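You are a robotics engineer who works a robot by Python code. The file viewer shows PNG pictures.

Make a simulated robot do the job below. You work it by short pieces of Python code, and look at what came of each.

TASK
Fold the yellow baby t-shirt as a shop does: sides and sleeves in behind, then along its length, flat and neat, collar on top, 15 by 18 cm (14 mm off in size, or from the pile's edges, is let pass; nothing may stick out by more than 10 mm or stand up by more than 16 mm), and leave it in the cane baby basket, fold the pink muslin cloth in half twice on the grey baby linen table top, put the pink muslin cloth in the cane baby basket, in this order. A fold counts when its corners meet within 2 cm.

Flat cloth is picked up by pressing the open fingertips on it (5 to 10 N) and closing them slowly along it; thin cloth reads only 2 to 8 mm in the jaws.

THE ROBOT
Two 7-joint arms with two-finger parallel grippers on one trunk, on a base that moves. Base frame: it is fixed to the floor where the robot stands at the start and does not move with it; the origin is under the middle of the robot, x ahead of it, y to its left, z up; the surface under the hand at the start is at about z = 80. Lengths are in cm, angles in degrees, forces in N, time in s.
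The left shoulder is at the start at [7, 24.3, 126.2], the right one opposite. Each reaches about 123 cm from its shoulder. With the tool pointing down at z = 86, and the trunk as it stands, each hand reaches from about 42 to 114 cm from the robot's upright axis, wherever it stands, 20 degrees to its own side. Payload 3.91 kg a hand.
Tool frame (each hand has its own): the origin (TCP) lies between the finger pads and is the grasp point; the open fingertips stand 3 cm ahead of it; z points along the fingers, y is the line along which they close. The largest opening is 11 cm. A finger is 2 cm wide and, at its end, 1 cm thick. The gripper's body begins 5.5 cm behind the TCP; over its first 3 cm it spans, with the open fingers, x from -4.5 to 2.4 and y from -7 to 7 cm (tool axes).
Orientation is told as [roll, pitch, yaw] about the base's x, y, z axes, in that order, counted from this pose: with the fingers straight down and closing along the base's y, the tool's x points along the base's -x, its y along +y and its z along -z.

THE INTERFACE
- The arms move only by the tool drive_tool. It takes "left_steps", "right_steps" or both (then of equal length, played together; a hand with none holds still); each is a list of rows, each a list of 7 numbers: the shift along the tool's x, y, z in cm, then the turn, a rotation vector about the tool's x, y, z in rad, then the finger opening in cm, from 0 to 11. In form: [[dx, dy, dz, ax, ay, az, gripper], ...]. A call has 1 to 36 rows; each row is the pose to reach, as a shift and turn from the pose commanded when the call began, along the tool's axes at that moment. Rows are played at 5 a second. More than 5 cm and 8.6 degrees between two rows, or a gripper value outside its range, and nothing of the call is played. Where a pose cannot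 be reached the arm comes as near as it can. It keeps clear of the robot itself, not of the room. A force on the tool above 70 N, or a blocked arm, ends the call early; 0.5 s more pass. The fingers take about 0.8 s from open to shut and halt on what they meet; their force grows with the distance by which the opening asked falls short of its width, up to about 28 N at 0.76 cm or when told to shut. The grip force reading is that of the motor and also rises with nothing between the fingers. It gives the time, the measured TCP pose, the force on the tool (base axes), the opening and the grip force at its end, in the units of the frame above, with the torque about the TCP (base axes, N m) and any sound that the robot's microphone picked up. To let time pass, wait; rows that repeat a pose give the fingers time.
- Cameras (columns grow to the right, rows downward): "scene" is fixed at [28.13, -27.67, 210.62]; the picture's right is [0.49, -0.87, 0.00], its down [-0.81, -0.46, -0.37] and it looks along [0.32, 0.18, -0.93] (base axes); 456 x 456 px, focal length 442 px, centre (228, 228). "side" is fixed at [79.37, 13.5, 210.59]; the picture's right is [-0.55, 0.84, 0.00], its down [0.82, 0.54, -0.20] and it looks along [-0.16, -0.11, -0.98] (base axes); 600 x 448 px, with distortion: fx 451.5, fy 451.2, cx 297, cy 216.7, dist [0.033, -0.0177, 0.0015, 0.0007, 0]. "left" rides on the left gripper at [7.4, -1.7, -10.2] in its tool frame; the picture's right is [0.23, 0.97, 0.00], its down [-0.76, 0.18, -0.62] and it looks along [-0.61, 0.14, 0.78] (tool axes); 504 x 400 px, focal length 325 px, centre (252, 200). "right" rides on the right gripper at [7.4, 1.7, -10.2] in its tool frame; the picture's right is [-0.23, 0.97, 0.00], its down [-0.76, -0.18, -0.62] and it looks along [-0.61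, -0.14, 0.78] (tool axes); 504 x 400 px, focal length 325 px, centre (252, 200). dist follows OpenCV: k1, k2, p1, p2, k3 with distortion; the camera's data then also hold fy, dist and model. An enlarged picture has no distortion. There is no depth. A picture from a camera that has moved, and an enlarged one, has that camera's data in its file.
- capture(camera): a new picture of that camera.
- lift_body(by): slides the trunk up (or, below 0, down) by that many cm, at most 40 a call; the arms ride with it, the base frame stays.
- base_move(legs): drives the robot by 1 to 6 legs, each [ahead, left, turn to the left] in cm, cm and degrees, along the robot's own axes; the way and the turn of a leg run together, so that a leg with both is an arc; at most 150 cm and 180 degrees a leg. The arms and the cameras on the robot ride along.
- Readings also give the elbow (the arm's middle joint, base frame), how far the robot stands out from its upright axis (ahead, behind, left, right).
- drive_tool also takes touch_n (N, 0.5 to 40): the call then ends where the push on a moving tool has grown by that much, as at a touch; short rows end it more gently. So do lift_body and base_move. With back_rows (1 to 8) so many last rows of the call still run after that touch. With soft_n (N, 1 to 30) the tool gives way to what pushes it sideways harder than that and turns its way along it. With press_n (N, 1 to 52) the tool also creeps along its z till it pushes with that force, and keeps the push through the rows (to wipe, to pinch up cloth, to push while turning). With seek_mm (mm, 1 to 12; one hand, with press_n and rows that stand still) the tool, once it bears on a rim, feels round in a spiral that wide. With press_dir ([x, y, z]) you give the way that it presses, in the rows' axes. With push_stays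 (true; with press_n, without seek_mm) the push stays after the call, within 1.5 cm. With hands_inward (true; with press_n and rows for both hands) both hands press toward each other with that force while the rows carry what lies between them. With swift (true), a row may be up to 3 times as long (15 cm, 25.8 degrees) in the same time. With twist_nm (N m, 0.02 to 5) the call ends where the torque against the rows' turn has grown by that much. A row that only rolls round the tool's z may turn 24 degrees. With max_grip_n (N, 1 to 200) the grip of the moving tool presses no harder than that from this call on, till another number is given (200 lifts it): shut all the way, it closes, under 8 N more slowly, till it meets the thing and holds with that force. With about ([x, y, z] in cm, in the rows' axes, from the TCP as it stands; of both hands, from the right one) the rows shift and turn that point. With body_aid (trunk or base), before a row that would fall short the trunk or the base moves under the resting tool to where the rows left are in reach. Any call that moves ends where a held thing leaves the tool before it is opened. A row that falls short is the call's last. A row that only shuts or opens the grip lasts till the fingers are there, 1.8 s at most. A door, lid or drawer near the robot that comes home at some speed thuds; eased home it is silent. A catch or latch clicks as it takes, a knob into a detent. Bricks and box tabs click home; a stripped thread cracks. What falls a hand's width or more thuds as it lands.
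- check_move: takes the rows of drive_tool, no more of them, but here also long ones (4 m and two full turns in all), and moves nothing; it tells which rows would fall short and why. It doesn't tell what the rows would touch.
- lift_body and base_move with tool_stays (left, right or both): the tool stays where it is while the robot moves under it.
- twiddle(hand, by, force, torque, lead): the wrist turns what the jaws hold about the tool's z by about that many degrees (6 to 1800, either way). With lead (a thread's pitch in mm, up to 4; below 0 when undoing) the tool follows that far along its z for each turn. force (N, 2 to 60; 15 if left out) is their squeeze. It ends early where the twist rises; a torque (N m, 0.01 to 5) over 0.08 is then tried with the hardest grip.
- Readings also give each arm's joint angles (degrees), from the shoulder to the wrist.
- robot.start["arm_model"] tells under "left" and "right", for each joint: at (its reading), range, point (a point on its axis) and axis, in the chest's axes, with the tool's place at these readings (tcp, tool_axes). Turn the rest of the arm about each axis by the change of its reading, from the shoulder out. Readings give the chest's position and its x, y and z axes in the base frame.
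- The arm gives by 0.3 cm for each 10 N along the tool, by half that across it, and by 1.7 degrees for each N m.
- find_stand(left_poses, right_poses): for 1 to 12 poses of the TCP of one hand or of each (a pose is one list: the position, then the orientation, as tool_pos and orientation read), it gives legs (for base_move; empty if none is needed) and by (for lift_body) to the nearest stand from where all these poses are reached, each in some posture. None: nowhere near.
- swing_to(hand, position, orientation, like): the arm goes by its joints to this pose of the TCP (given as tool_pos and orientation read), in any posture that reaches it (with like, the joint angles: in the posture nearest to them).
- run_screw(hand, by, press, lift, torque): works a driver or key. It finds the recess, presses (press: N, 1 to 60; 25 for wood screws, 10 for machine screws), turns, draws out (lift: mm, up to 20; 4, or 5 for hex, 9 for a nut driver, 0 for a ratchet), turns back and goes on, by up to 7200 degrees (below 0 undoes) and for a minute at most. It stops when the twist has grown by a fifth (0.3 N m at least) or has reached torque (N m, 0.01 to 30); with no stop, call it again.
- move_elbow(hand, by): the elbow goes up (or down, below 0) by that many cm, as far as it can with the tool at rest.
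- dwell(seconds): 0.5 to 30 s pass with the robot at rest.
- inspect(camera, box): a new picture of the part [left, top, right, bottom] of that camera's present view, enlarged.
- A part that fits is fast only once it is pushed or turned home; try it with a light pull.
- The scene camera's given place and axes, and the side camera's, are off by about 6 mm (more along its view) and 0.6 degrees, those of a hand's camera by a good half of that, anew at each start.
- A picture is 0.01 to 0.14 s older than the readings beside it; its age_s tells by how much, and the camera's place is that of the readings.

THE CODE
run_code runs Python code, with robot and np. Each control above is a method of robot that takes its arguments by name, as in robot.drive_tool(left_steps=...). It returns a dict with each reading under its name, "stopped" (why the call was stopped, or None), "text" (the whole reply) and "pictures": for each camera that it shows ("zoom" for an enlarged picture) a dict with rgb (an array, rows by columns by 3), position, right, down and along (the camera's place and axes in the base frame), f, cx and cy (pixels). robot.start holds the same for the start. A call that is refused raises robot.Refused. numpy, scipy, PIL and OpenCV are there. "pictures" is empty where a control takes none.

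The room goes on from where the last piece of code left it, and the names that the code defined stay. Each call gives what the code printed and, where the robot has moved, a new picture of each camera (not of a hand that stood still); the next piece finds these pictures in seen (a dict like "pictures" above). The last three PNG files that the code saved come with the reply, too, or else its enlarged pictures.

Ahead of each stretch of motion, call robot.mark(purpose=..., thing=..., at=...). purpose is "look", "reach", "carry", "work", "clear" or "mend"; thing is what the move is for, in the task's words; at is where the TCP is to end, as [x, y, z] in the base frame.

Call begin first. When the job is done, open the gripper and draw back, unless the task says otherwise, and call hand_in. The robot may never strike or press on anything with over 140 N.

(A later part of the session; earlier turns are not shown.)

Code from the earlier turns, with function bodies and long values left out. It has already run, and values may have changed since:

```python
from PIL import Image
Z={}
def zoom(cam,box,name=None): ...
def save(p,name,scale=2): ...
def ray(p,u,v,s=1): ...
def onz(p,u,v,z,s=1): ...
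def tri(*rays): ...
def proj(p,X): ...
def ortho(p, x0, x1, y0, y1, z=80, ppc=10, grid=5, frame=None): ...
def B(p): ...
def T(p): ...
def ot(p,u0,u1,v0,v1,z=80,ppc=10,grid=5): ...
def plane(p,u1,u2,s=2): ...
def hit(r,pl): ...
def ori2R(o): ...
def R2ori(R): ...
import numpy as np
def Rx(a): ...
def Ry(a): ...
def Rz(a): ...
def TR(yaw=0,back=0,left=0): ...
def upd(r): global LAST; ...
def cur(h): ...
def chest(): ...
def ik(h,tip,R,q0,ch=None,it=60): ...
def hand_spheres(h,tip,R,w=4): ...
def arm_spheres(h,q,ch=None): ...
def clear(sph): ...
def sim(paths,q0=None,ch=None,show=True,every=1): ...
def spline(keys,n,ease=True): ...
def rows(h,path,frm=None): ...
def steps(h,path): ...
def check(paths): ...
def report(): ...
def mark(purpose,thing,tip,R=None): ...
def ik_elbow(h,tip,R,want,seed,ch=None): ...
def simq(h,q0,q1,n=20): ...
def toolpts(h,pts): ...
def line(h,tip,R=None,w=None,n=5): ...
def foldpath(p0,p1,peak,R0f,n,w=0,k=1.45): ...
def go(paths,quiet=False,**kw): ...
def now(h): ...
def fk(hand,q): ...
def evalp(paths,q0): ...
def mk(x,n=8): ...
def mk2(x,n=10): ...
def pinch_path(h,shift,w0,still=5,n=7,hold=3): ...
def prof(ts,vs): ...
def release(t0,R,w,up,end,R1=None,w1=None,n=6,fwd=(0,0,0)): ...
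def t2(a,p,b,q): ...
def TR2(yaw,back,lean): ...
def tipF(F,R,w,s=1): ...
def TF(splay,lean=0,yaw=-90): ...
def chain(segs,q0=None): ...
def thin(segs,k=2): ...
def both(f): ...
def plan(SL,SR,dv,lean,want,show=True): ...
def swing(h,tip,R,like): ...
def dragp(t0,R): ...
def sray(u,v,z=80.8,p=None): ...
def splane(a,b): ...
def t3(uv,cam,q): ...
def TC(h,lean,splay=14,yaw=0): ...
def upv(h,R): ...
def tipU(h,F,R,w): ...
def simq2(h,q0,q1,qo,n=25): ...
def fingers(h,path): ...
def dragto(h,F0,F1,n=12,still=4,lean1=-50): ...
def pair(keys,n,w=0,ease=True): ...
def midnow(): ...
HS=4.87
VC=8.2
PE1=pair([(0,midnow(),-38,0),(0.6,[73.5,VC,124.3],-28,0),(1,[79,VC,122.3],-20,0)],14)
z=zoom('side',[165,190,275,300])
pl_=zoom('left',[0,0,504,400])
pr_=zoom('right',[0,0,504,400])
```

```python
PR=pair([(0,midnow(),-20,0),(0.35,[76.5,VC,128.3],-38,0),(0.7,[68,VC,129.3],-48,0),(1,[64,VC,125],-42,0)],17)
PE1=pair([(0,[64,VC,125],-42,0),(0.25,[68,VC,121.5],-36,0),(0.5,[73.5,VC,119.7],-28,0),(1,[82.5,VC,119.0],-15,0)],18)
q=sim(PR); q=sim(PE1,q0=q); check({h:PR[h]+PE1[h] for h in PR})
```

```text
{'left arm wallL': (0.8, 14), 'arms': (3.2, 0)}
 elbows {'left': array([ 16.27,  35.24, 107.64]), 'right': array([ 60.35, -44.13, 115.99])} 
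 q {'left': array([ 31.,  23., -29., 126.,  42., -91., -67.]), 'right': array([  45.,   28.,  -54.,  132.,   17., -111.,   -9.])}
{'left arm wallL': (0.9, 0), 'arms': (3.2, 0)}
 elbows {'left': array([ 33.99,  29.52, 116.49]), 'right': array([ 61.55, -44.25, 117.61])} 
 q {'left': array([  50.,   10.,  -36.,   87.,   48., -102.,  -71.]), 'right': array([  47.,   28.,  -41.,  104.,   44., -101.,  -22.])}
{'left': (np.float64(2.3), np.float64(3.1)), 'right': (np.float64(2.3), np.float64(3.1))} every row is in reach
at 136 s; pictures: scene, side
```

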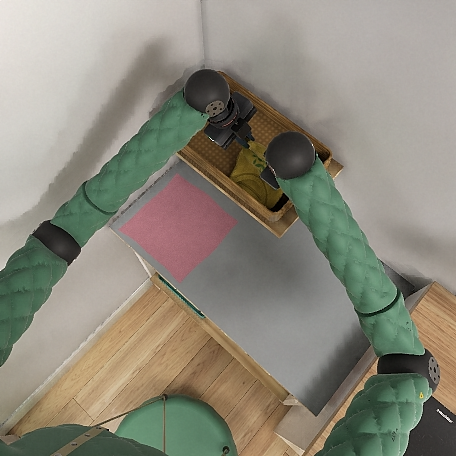

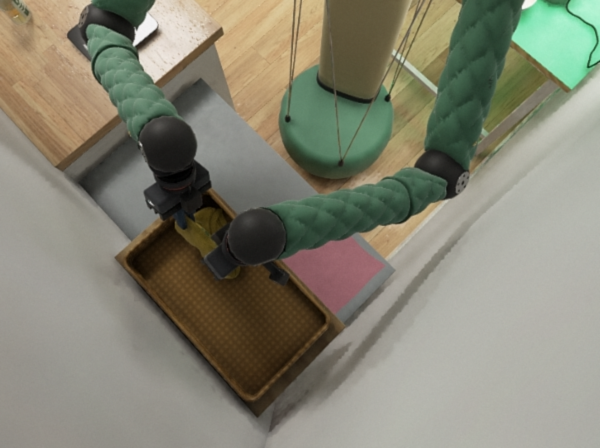

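```python
mark('mend','yellow baby t-shirt',[64.5,VC-HS,125],TC('right',-42))
upd(robot.move_elbow(hand='left',by=-3.5)); report()
PR=pair([(0,midnow(),-20,0),(0.35,[76.5,VC,128.3],-40,0),(0.7,[68,VC,129.3],-48,0),(1,[64.3,VC,125],-42,0)],17)
q=sim(PR)
if q is not None:
    go(PR)
z=zoom('side',[200,130,340,260]); save(z,'b.png')
```

```text
t 136.9 stopped None
  left tip [ 78.86  13.3  122.31] z [ 0.33 -0.24 -0.91] y [ 0.94 -0.    0.34] F [-0.46  0.21  2.4 ] w 0.79 gf 18.4 elbow [ 31.68  23.55 111.6 ] q [42.3, 4.3, -24.2, 97.4, 37.3, -110.0, -76.7]
  right tip [ 78.88   3.52 122.34] z [ 0.33  0.24 -0.91] y [-0.94 -0.   -0.35] F [ 0.13  0.34 -0.5 ] w 0.86 gf 13.9 elbow [ 61.11 -44.62 118.  ] q [47.1, 27.9, -41.4, 111.5, 40.6, -103.9, -17.9]
  chest [  2.3  -19.31 149.22] {}
{'arms': (3.2, 0)}
 elbows {'left': array([ 18.06,  25.17, 102.93]), 'right': array([ 60.27, -44.23, 116.01])} 
 q {'left': array([ 26.,  12., -20., 126.,  35., -99., -78.]), 'right': array([  45.,   28.,  -54.,  132.,   17., -111.,  -10.])}
t 141.5 stopped None
  left tip [ 64.18  13.31 125.01] z [ 0.65 -0.24 -0.72] y [0.74 0.   0.67] F [-1.33  0.01  2.9 ] w 0.79 gf 18.5 elbow [ 16.86  28.08 104.1 ] q [27.4, 15.2, -21.9, 126.4, 37.4, -97.1, -74.7]
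  right tip [ 64.2    3.44 125.  ] z [ 0.65  0.25 -0.72] y [-0.74 -0.   -0.67] F [ 0.23  0.36 -0.7 ] w 0.79 gf 19.0 elbow [ 59.93 -44.37 116.4 ] q [45.8, 27.7, -54.7, 132.3, 16.4, -111.1, -9.1]
  chest [  1.99 -19.26 149.13] {}
at 142 s; pictures: scene, right, left, side, b.png
```

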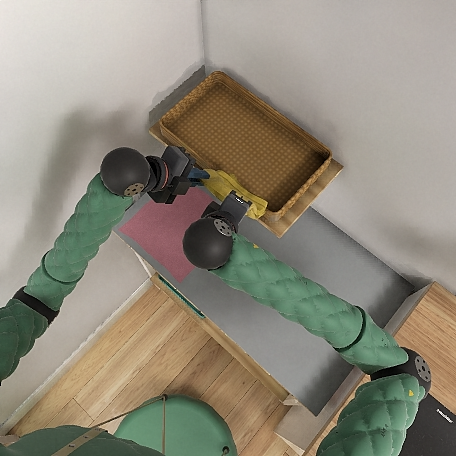

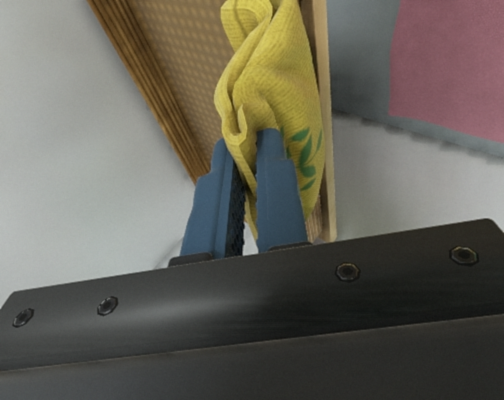

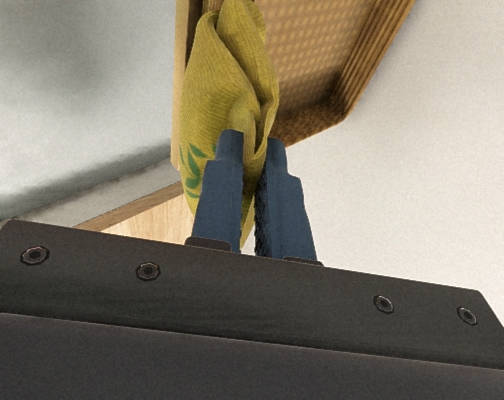

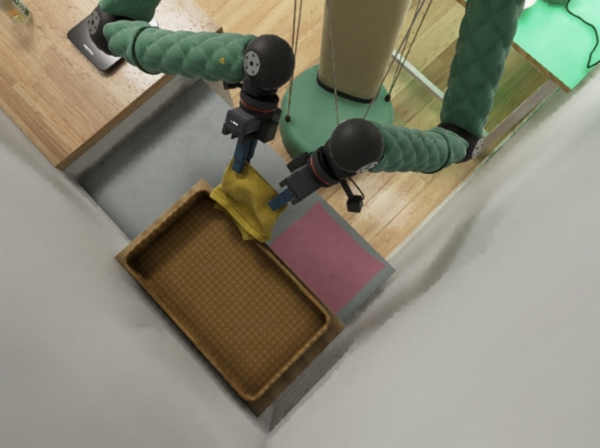

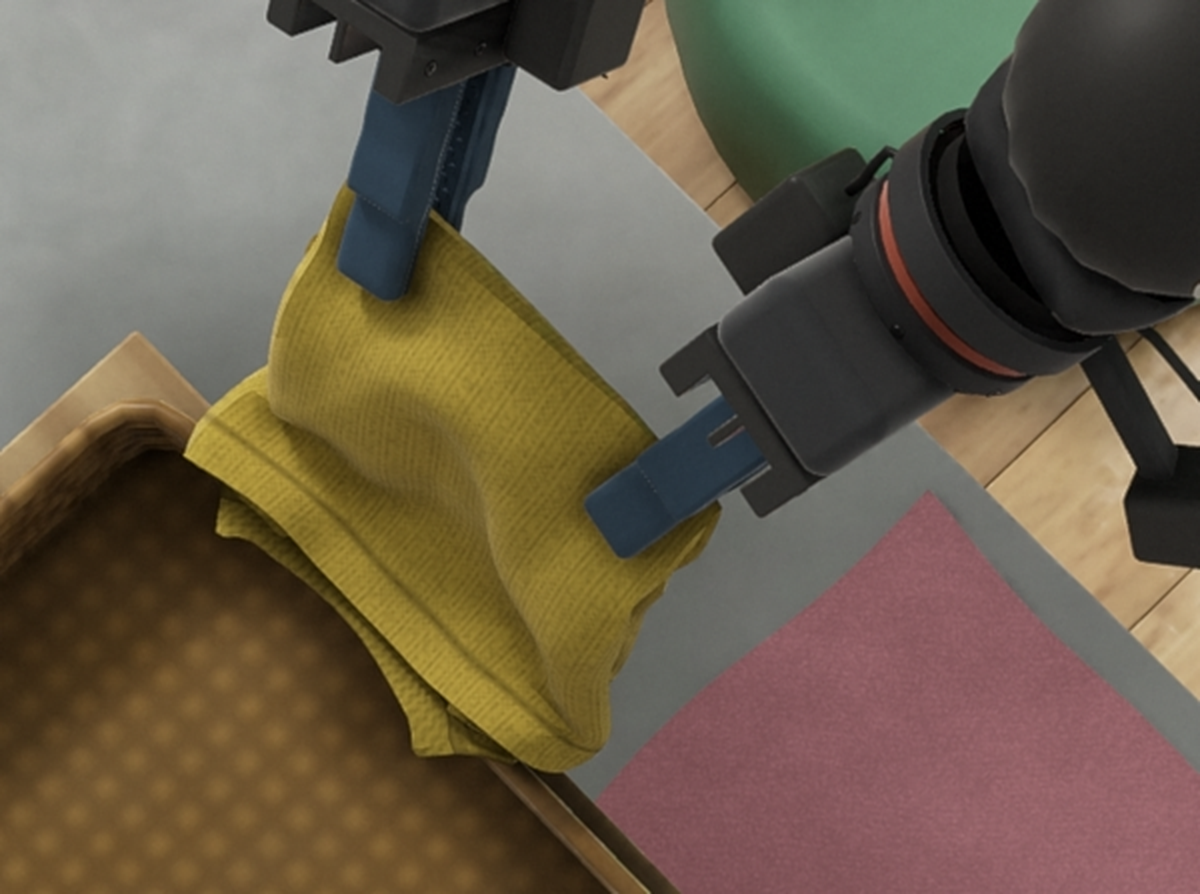

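```python
PR=pair([(0,midnow(),-42,0),(0.6,[60.8,VC,126.5],-45,0),(1,[61,VC,124.5],-42,0)],8)
sim(PR); go(PR)
z=zoom('side',[200,130,340,260]); save(z,'b.png')
```

```text
{'arms': (3.2, 0)}
 elbows {'left': array([ 14.8 ,  28.51, 103.14]), 'right': array([ 59.54, -43.41, 115.31])} 
 q {'left': array([ 25.,  16., -21., 129.,  38., -98., -74.]), 'right': array([  45.,   27.,  -56.,  134.,   15., -113.,   -8.])}
t 144.1 stopped None
  left tip [ 60.86  13.28 124.54] z [ 0.65 -0.24 -0.72] y [0.74 0.   0.67] F [-1.21 -0.06  2.8 ] w 0.79 gf 19.0 elbow [ 14.23  28.42 103.2 ] q [24.7, 16.6, -20.8, 130.3, 38.0, -98.0, -73.9]
  right tip [ 60.9    3.46 124.57] z [ 0.65  0.24 -0.72] y [-0.74  0.   -0.67] F [-0.31  0.03 -0.6 ] w 0.79 gf 19.0 elbow [ 59.35 -43.16 115.4 ] q [45.0, 26.2, -56.7, 134.7, 14.4, -114.3, -7.5]
  chest [  1.93 -19.25 149.12] {}
at 144 s; pictures: scene, right, left, side, b.png
```

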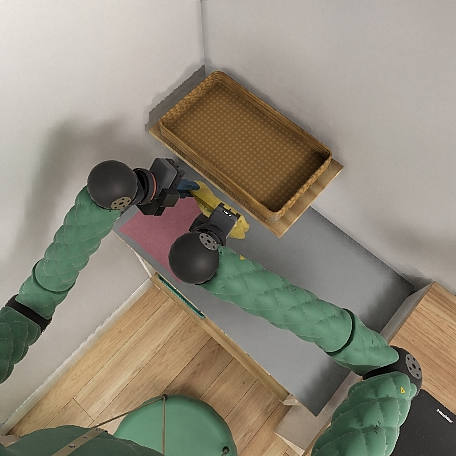

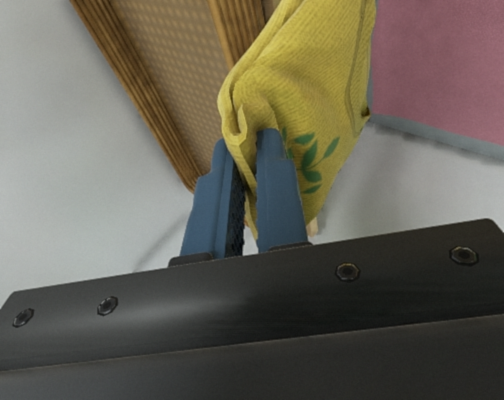

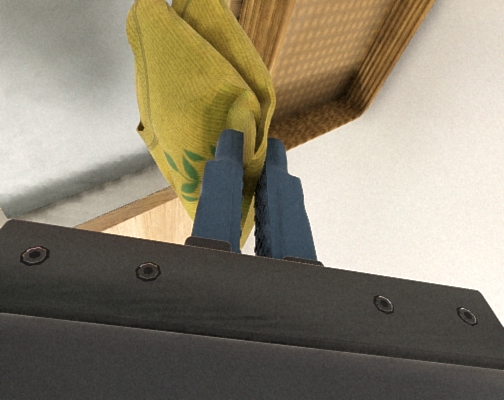

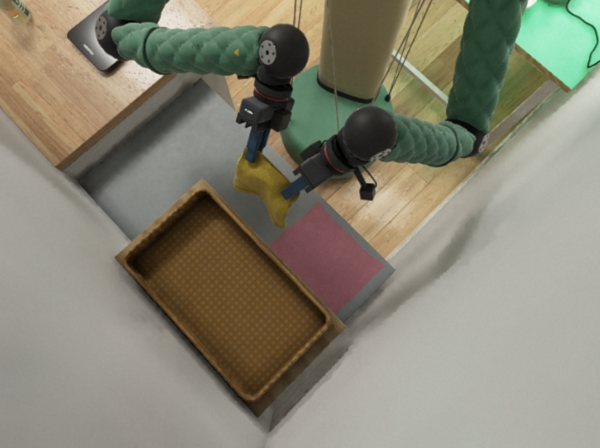

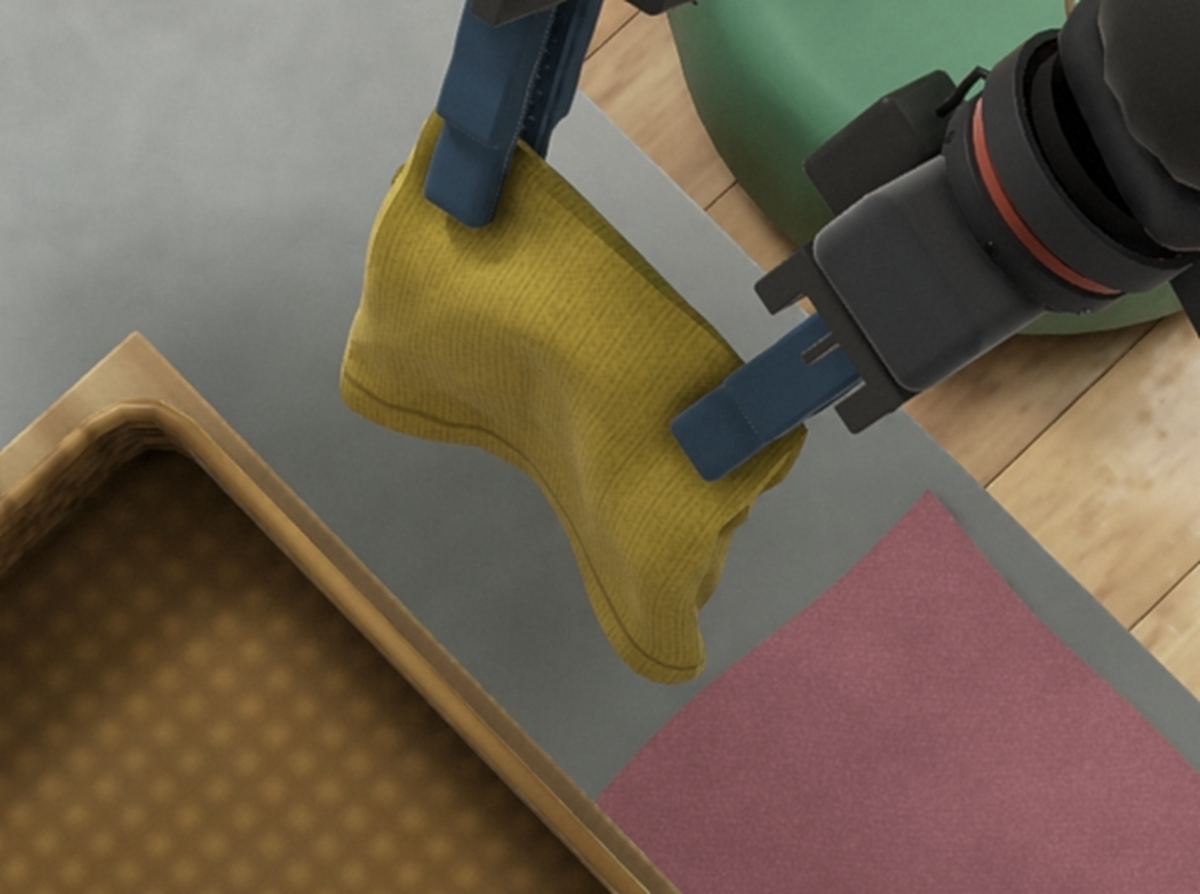

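```python
PE1=pair([(0,midnow(),-42,0),(0.36,[67.5,VC,121.6],-36,0),(0.66,[73.3,VC,119.8],-28,0),(1,[80,VC,117.6],-17,0)],18)
PE2=pair([(0,[80,VC,117.6],-17,0),(0.5,[84.3,VC,115.2],-8,0),(1,[88,VC,113.3],0,0)],10)
q=sim(PE1); sim(PE2,q0=q)
mark('carry','yellow baby t-shirt',[88,VC-HS,113.3],TC('right',0))
go(PE1)
z=zoom('left',[20,0,350,260]); save(z,'a.png')
z=zoom('right',[170,0,500,260]); save(z,'b.png')
z=zoom('scene',[205,140,295,230]); save(z,'c.png')
```

```text
{'arms': (3.2, 0)}
 elbows {'left': array([ 31.62,  25.24, 111.84]), 'right': array([ 60.24, -45.2 , 116.59])} 
 q {'left': array([  43.,    6.,  -29.,   91.,   40., -106.,  -76.]), 'right': array([  45.,   28.,  -42.,  107.,   42., -100.,  -20.])}
{'left hand rimB': (5.6, 9), 'left hand wallB': (2.6, 9), 'right arm wallB': (5.9, 9), 'right hand rimB': (5.6, 9), 'right hand rimR': (5.6, 9), 'right hand wallB': (2.6, 9), 'arms': (3.2, 0)}
 elbows {'left': array([ 40.25,  21.78, 119.93]), 'right': array([ 61.7 , -41.23, 118.01])} 
 q {'left': array([  54.,   -1.,  -31.,   63.,   41., -109.,  -79.]), 'right': array([  48.,   25.,  -38.,   87.,   54., -100.,  -29.])}
t 149.1 stopped None
  left tip [ 79.88  13.3  117.66] z [ 0.29 -0.25 -0.93] y [ 0.95 -0.    0.3 ] F [-0.31  0.03  2.6 ] w 0.79 gf 18.9 elbow [ 30.81  25.2  111.6 ] q [42.4, 6.6, -28.1, 93.6, 39.8, -106.3, -75.6]
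  right tip [ 79.93   3.51 117.7 ] z [ 0.29  0.25 -0.93] y [-0.96  0.   -0.29] F [ 0.37  0.18 -0.5 ] w 0.79 gf 18.5 elbow [ 59.94 -45.39 116.5 ] q [44.8, 28.2, -41.7, 108.4, 41.4, -100.4, -18.9]
  chest [  2.34 -19.29 149.11] {}
at 151 s; pictures: scene, right, left, side, a.png, b.png, c.png
```

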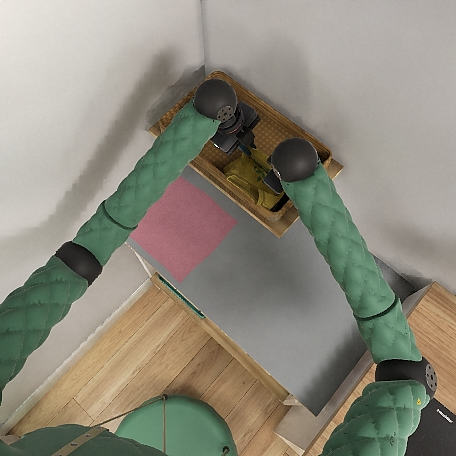

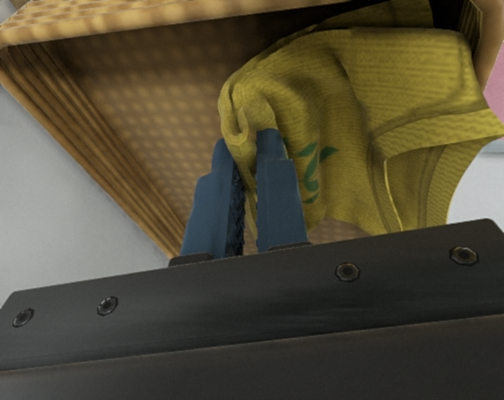

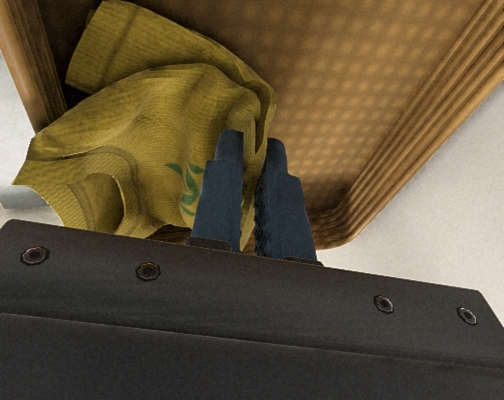

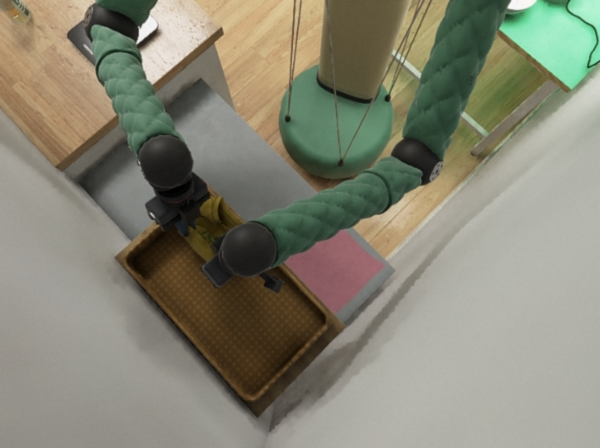

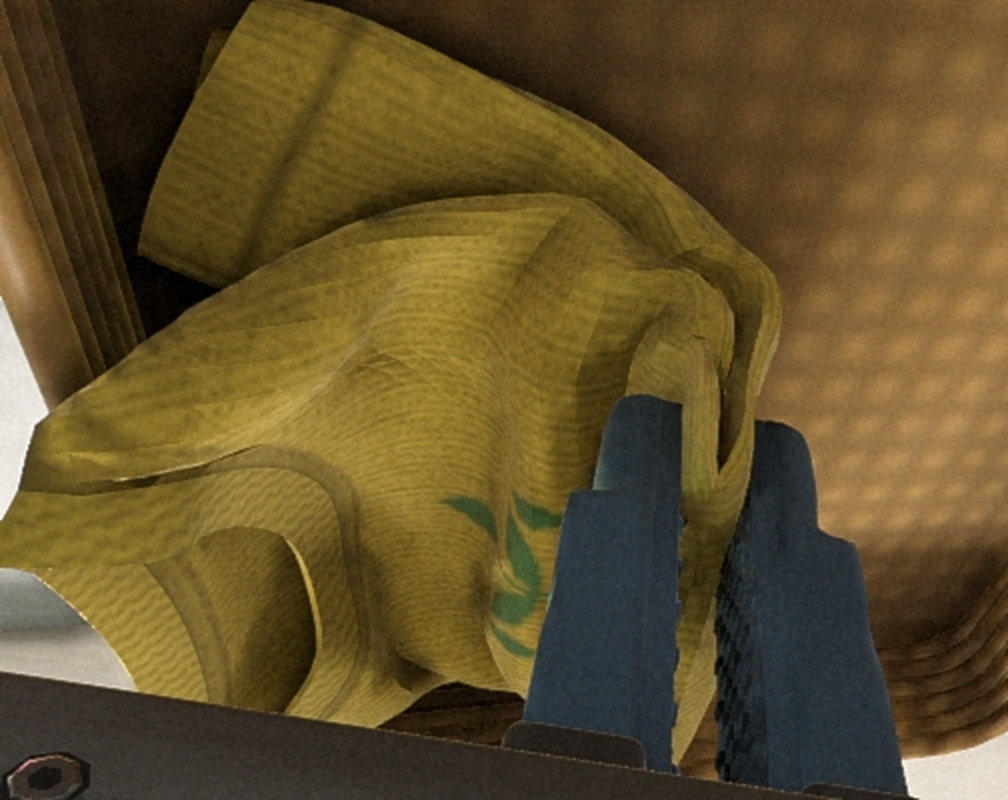

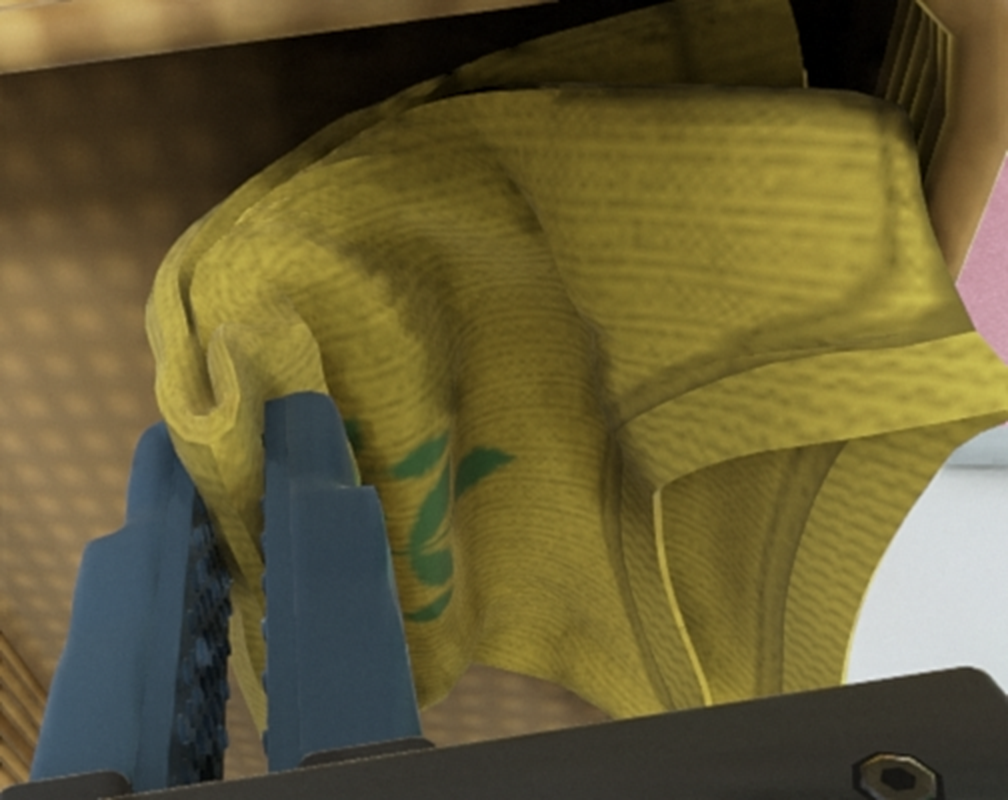

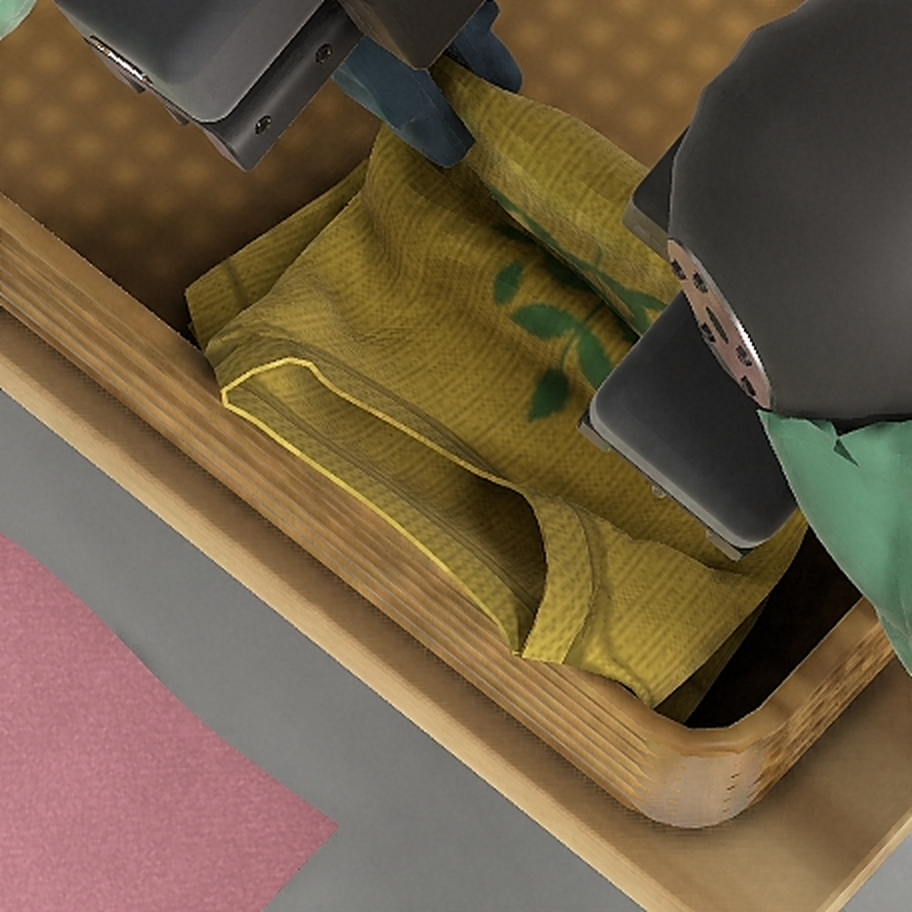

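```python
pl_=zoom('left',[20,0,350,260]); print('hem corner L',T(onz(pl_,255,3,111.7,2)),'flap edge',T(onz(pl_,140,250,111.7,2)))
PE2=pair([(0,midnow(),-17,0),(0.5,[84.5,VC,115.2],-8,0),(1,[88.2,VC,113.4],0,0)],11)
go(PE2)
pl_=zoom('left',[0,0,504,400]); pr_=zoom('right',[0,0,504,400])
z=zoom('scene',[215,115,325,225]); Z['s1']=z; Image.fromarray(ot(z,68,96,-4,24,ppc=32,z=112,grid=2)).save('c.png')
z=zoom('side',[130,170,280,300]); Z['d1']=z; Image.fromarray(ot(z,68,96,-4,24,ppc=32,z=112,grid=2)).save('b.png')
Image.fromarray(np.hstack([ot(pl_,68,96,4,22,ppc=30,z=111.8,grid=2),ot(pr_,68,96,-4,14,ppc=30,z=111.8,grid=2)])).save('a.png')
```

```text
hem corner L [ 73.85  16.48 111.7 ] flap edge [ 71.58  12.39 111.7 ]
t 156.8 stopped None
  left tip [ 88.11  13.25 113.48] z [ 0.   -0.24 -0.97] y [1. 0. 0.] F [-0.3   0.45  3.5 ] w 0.79 gf 19.6 elbow [ 39.3   23.38 120.3 ] q [54.4, 1.5, -34.1, 66.3, 44.6, -108.5, -76.5]
  right tip [ 88.13   3.49 113.54] z [-0.    0.24 -0.97] y [-1. -0.  0.] F [-1.25  0.55  1.4 ] w 0.79 gf 19.2 elbow [ 61.46 -41.57 118.1 ] q [48.3, 24.7, -37.7, 88.4, 54.3, -101.1, -27.5]
  chest [  2.48 -19.3  149.17] {}
at 157 s; pictures: scene, right, left, side, c.png, b.png, a.png
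```

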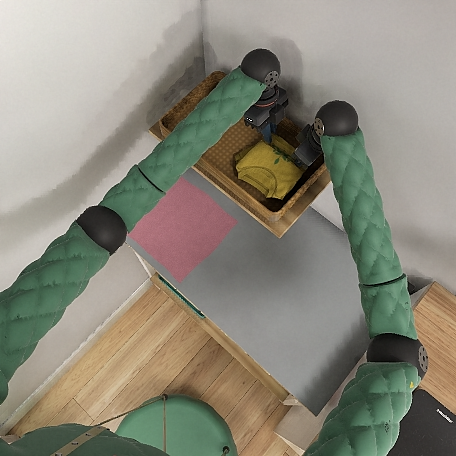

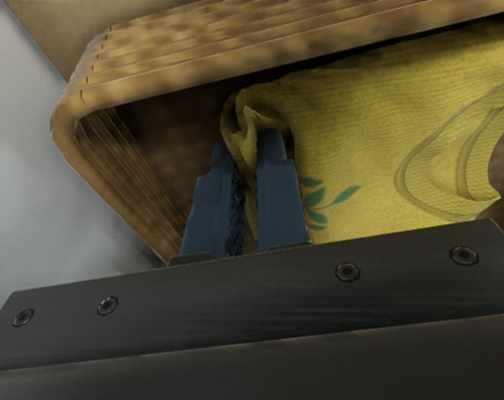

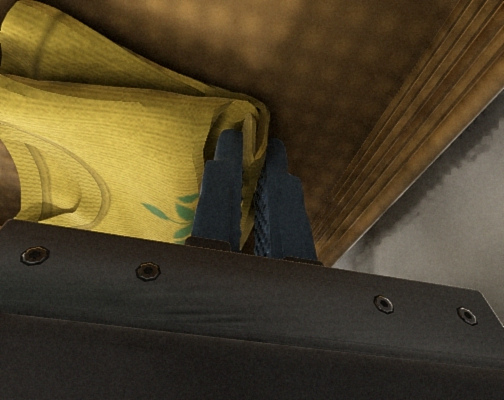

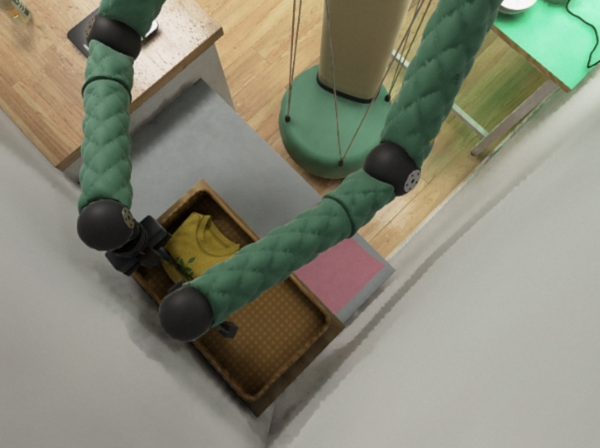

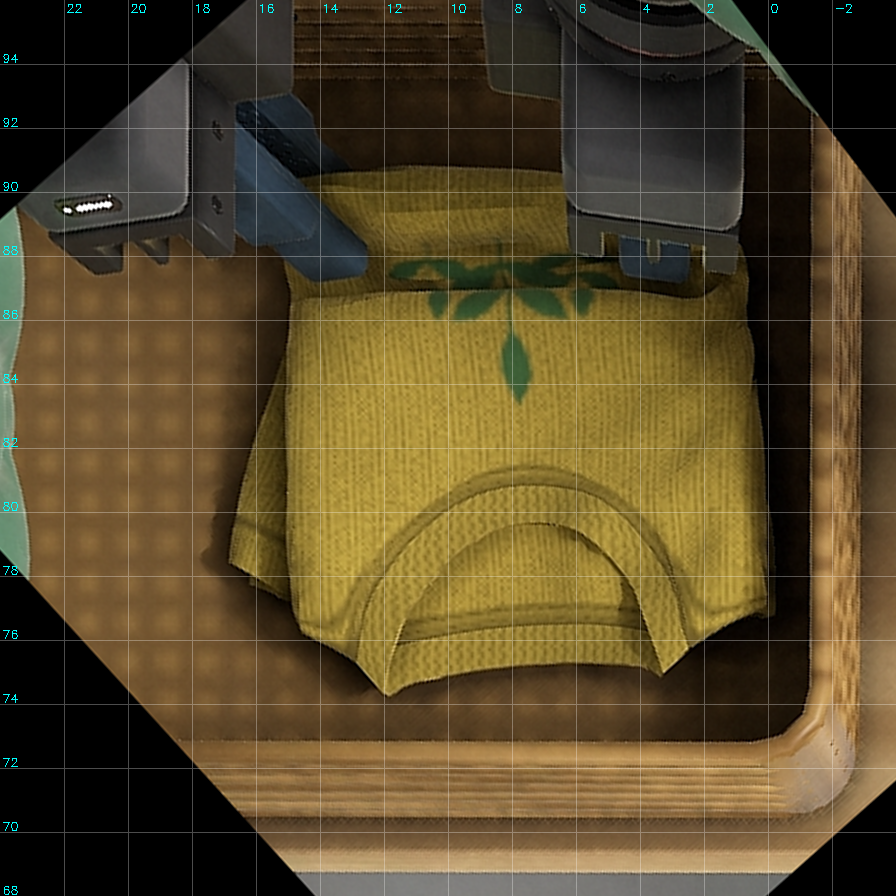

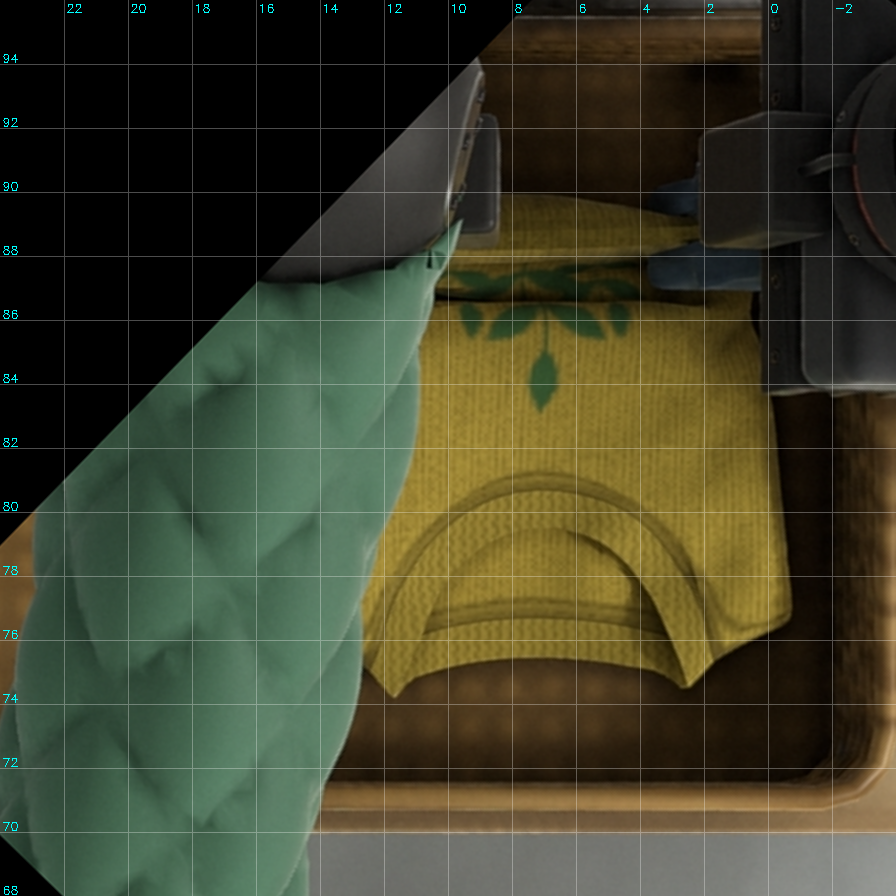

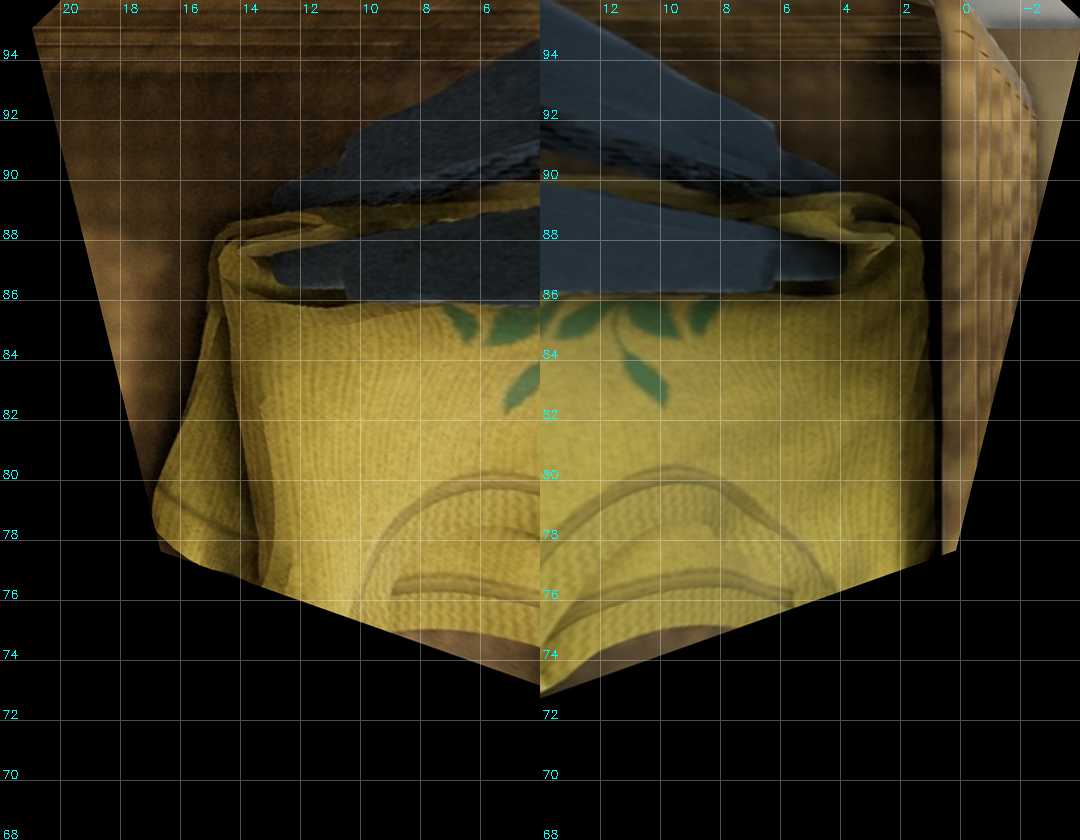

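```python
m=midnow()
keys=[(0,m,0,0.8),(0.12,m+[0.3,0,0],0,1.7),(0.25,m+[0.8,0,0],-1,2.6),(0.36,m+[0.95,0,0.1],-2,2.7),(0.65,[90.1,VC,115.6],-7,2.7),(1,[89.6,VC,120],-10,2.7)]
P={h:spline([(t,np.array(c,float)+[0,s*HS,0],TC(h,ln),w) for t,c,ln,w in keys],14,False) for h,s in(('left',1),('right',-1))}
sim(P); check(P)
mark('clear','yellow baby t-shirt',P['right'][-1][0],P['right'][-1][1])
go(P)
def look_basket():
    z=zoom('scene',[215,115,325,225]); Z['s1']=z; a=ot(z,68,96,-4,24,ppc=32,z=112,grid=2); Image.fromarray(a).save('c.png')
look_basket()
z=zoom('left',[0,0,360,280]); save(z,'a.png'); Z['l1']=z
z=zoom('right',[150,0,504,280]); save(z,'b.png'); Z['r1']=z
```

```text
{'left hand rimB': (5.6, 0), 'left hand wallB': (1.6, 6), 'right arm wallB': (5.3, 1), 'right hand rimB': (5.6, 0), 'right hand rimR': (5.6, 3), 'right hand wallB': (1.6, 6), 'arms': (3.2, 0)}
 elbows {'left': array([ 40.38,  24.42, 121.03]), 'right': array([ 63.78, -41.88, 120.34])} 
 q {'left': array([  56.,    2.,  -33.,   71.,   44., -105.,  -77.]), 'right': array([  51.,   26.,  -39.,   92.,   49., -100.,  -27.])}
{'left': (np.float64(1.1), np.float64(1.4)), 'right': (np.float64(1.1), np.float64(1.4))} every row is in reach
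t 160.1 stopped None
  left tip [ 89.49  13.24 120.05] z [ 0.17 -0.24 -0.96] y [0.98 0.   0.17] F [-0.15  0.68  2.2 ] w 2.59 gf 0.0 elbow [ 39.33  24.62 121.  ] q [55.4, 2.5, -32.7, 72.7, 44.1, -105.3, -76.0]
  right tip [ 89.54   3.42 120.11] z [ 0.17  0.25 -0.95] y [-0.98 -0.   -0.17] F [-0.14  0.17 -0.1 ] w 2.63 gf 0.1 elbow [ 63.06 -42.35 120.6 ] q [51.4, 26.3, -38.6, 93.5, 49.4, -100.6, -26.8]
  chest [  2.49 -19.29 149.16] {}
at 160 s; pictures: scene, right, left, side, c.png, a.png, b.png
```

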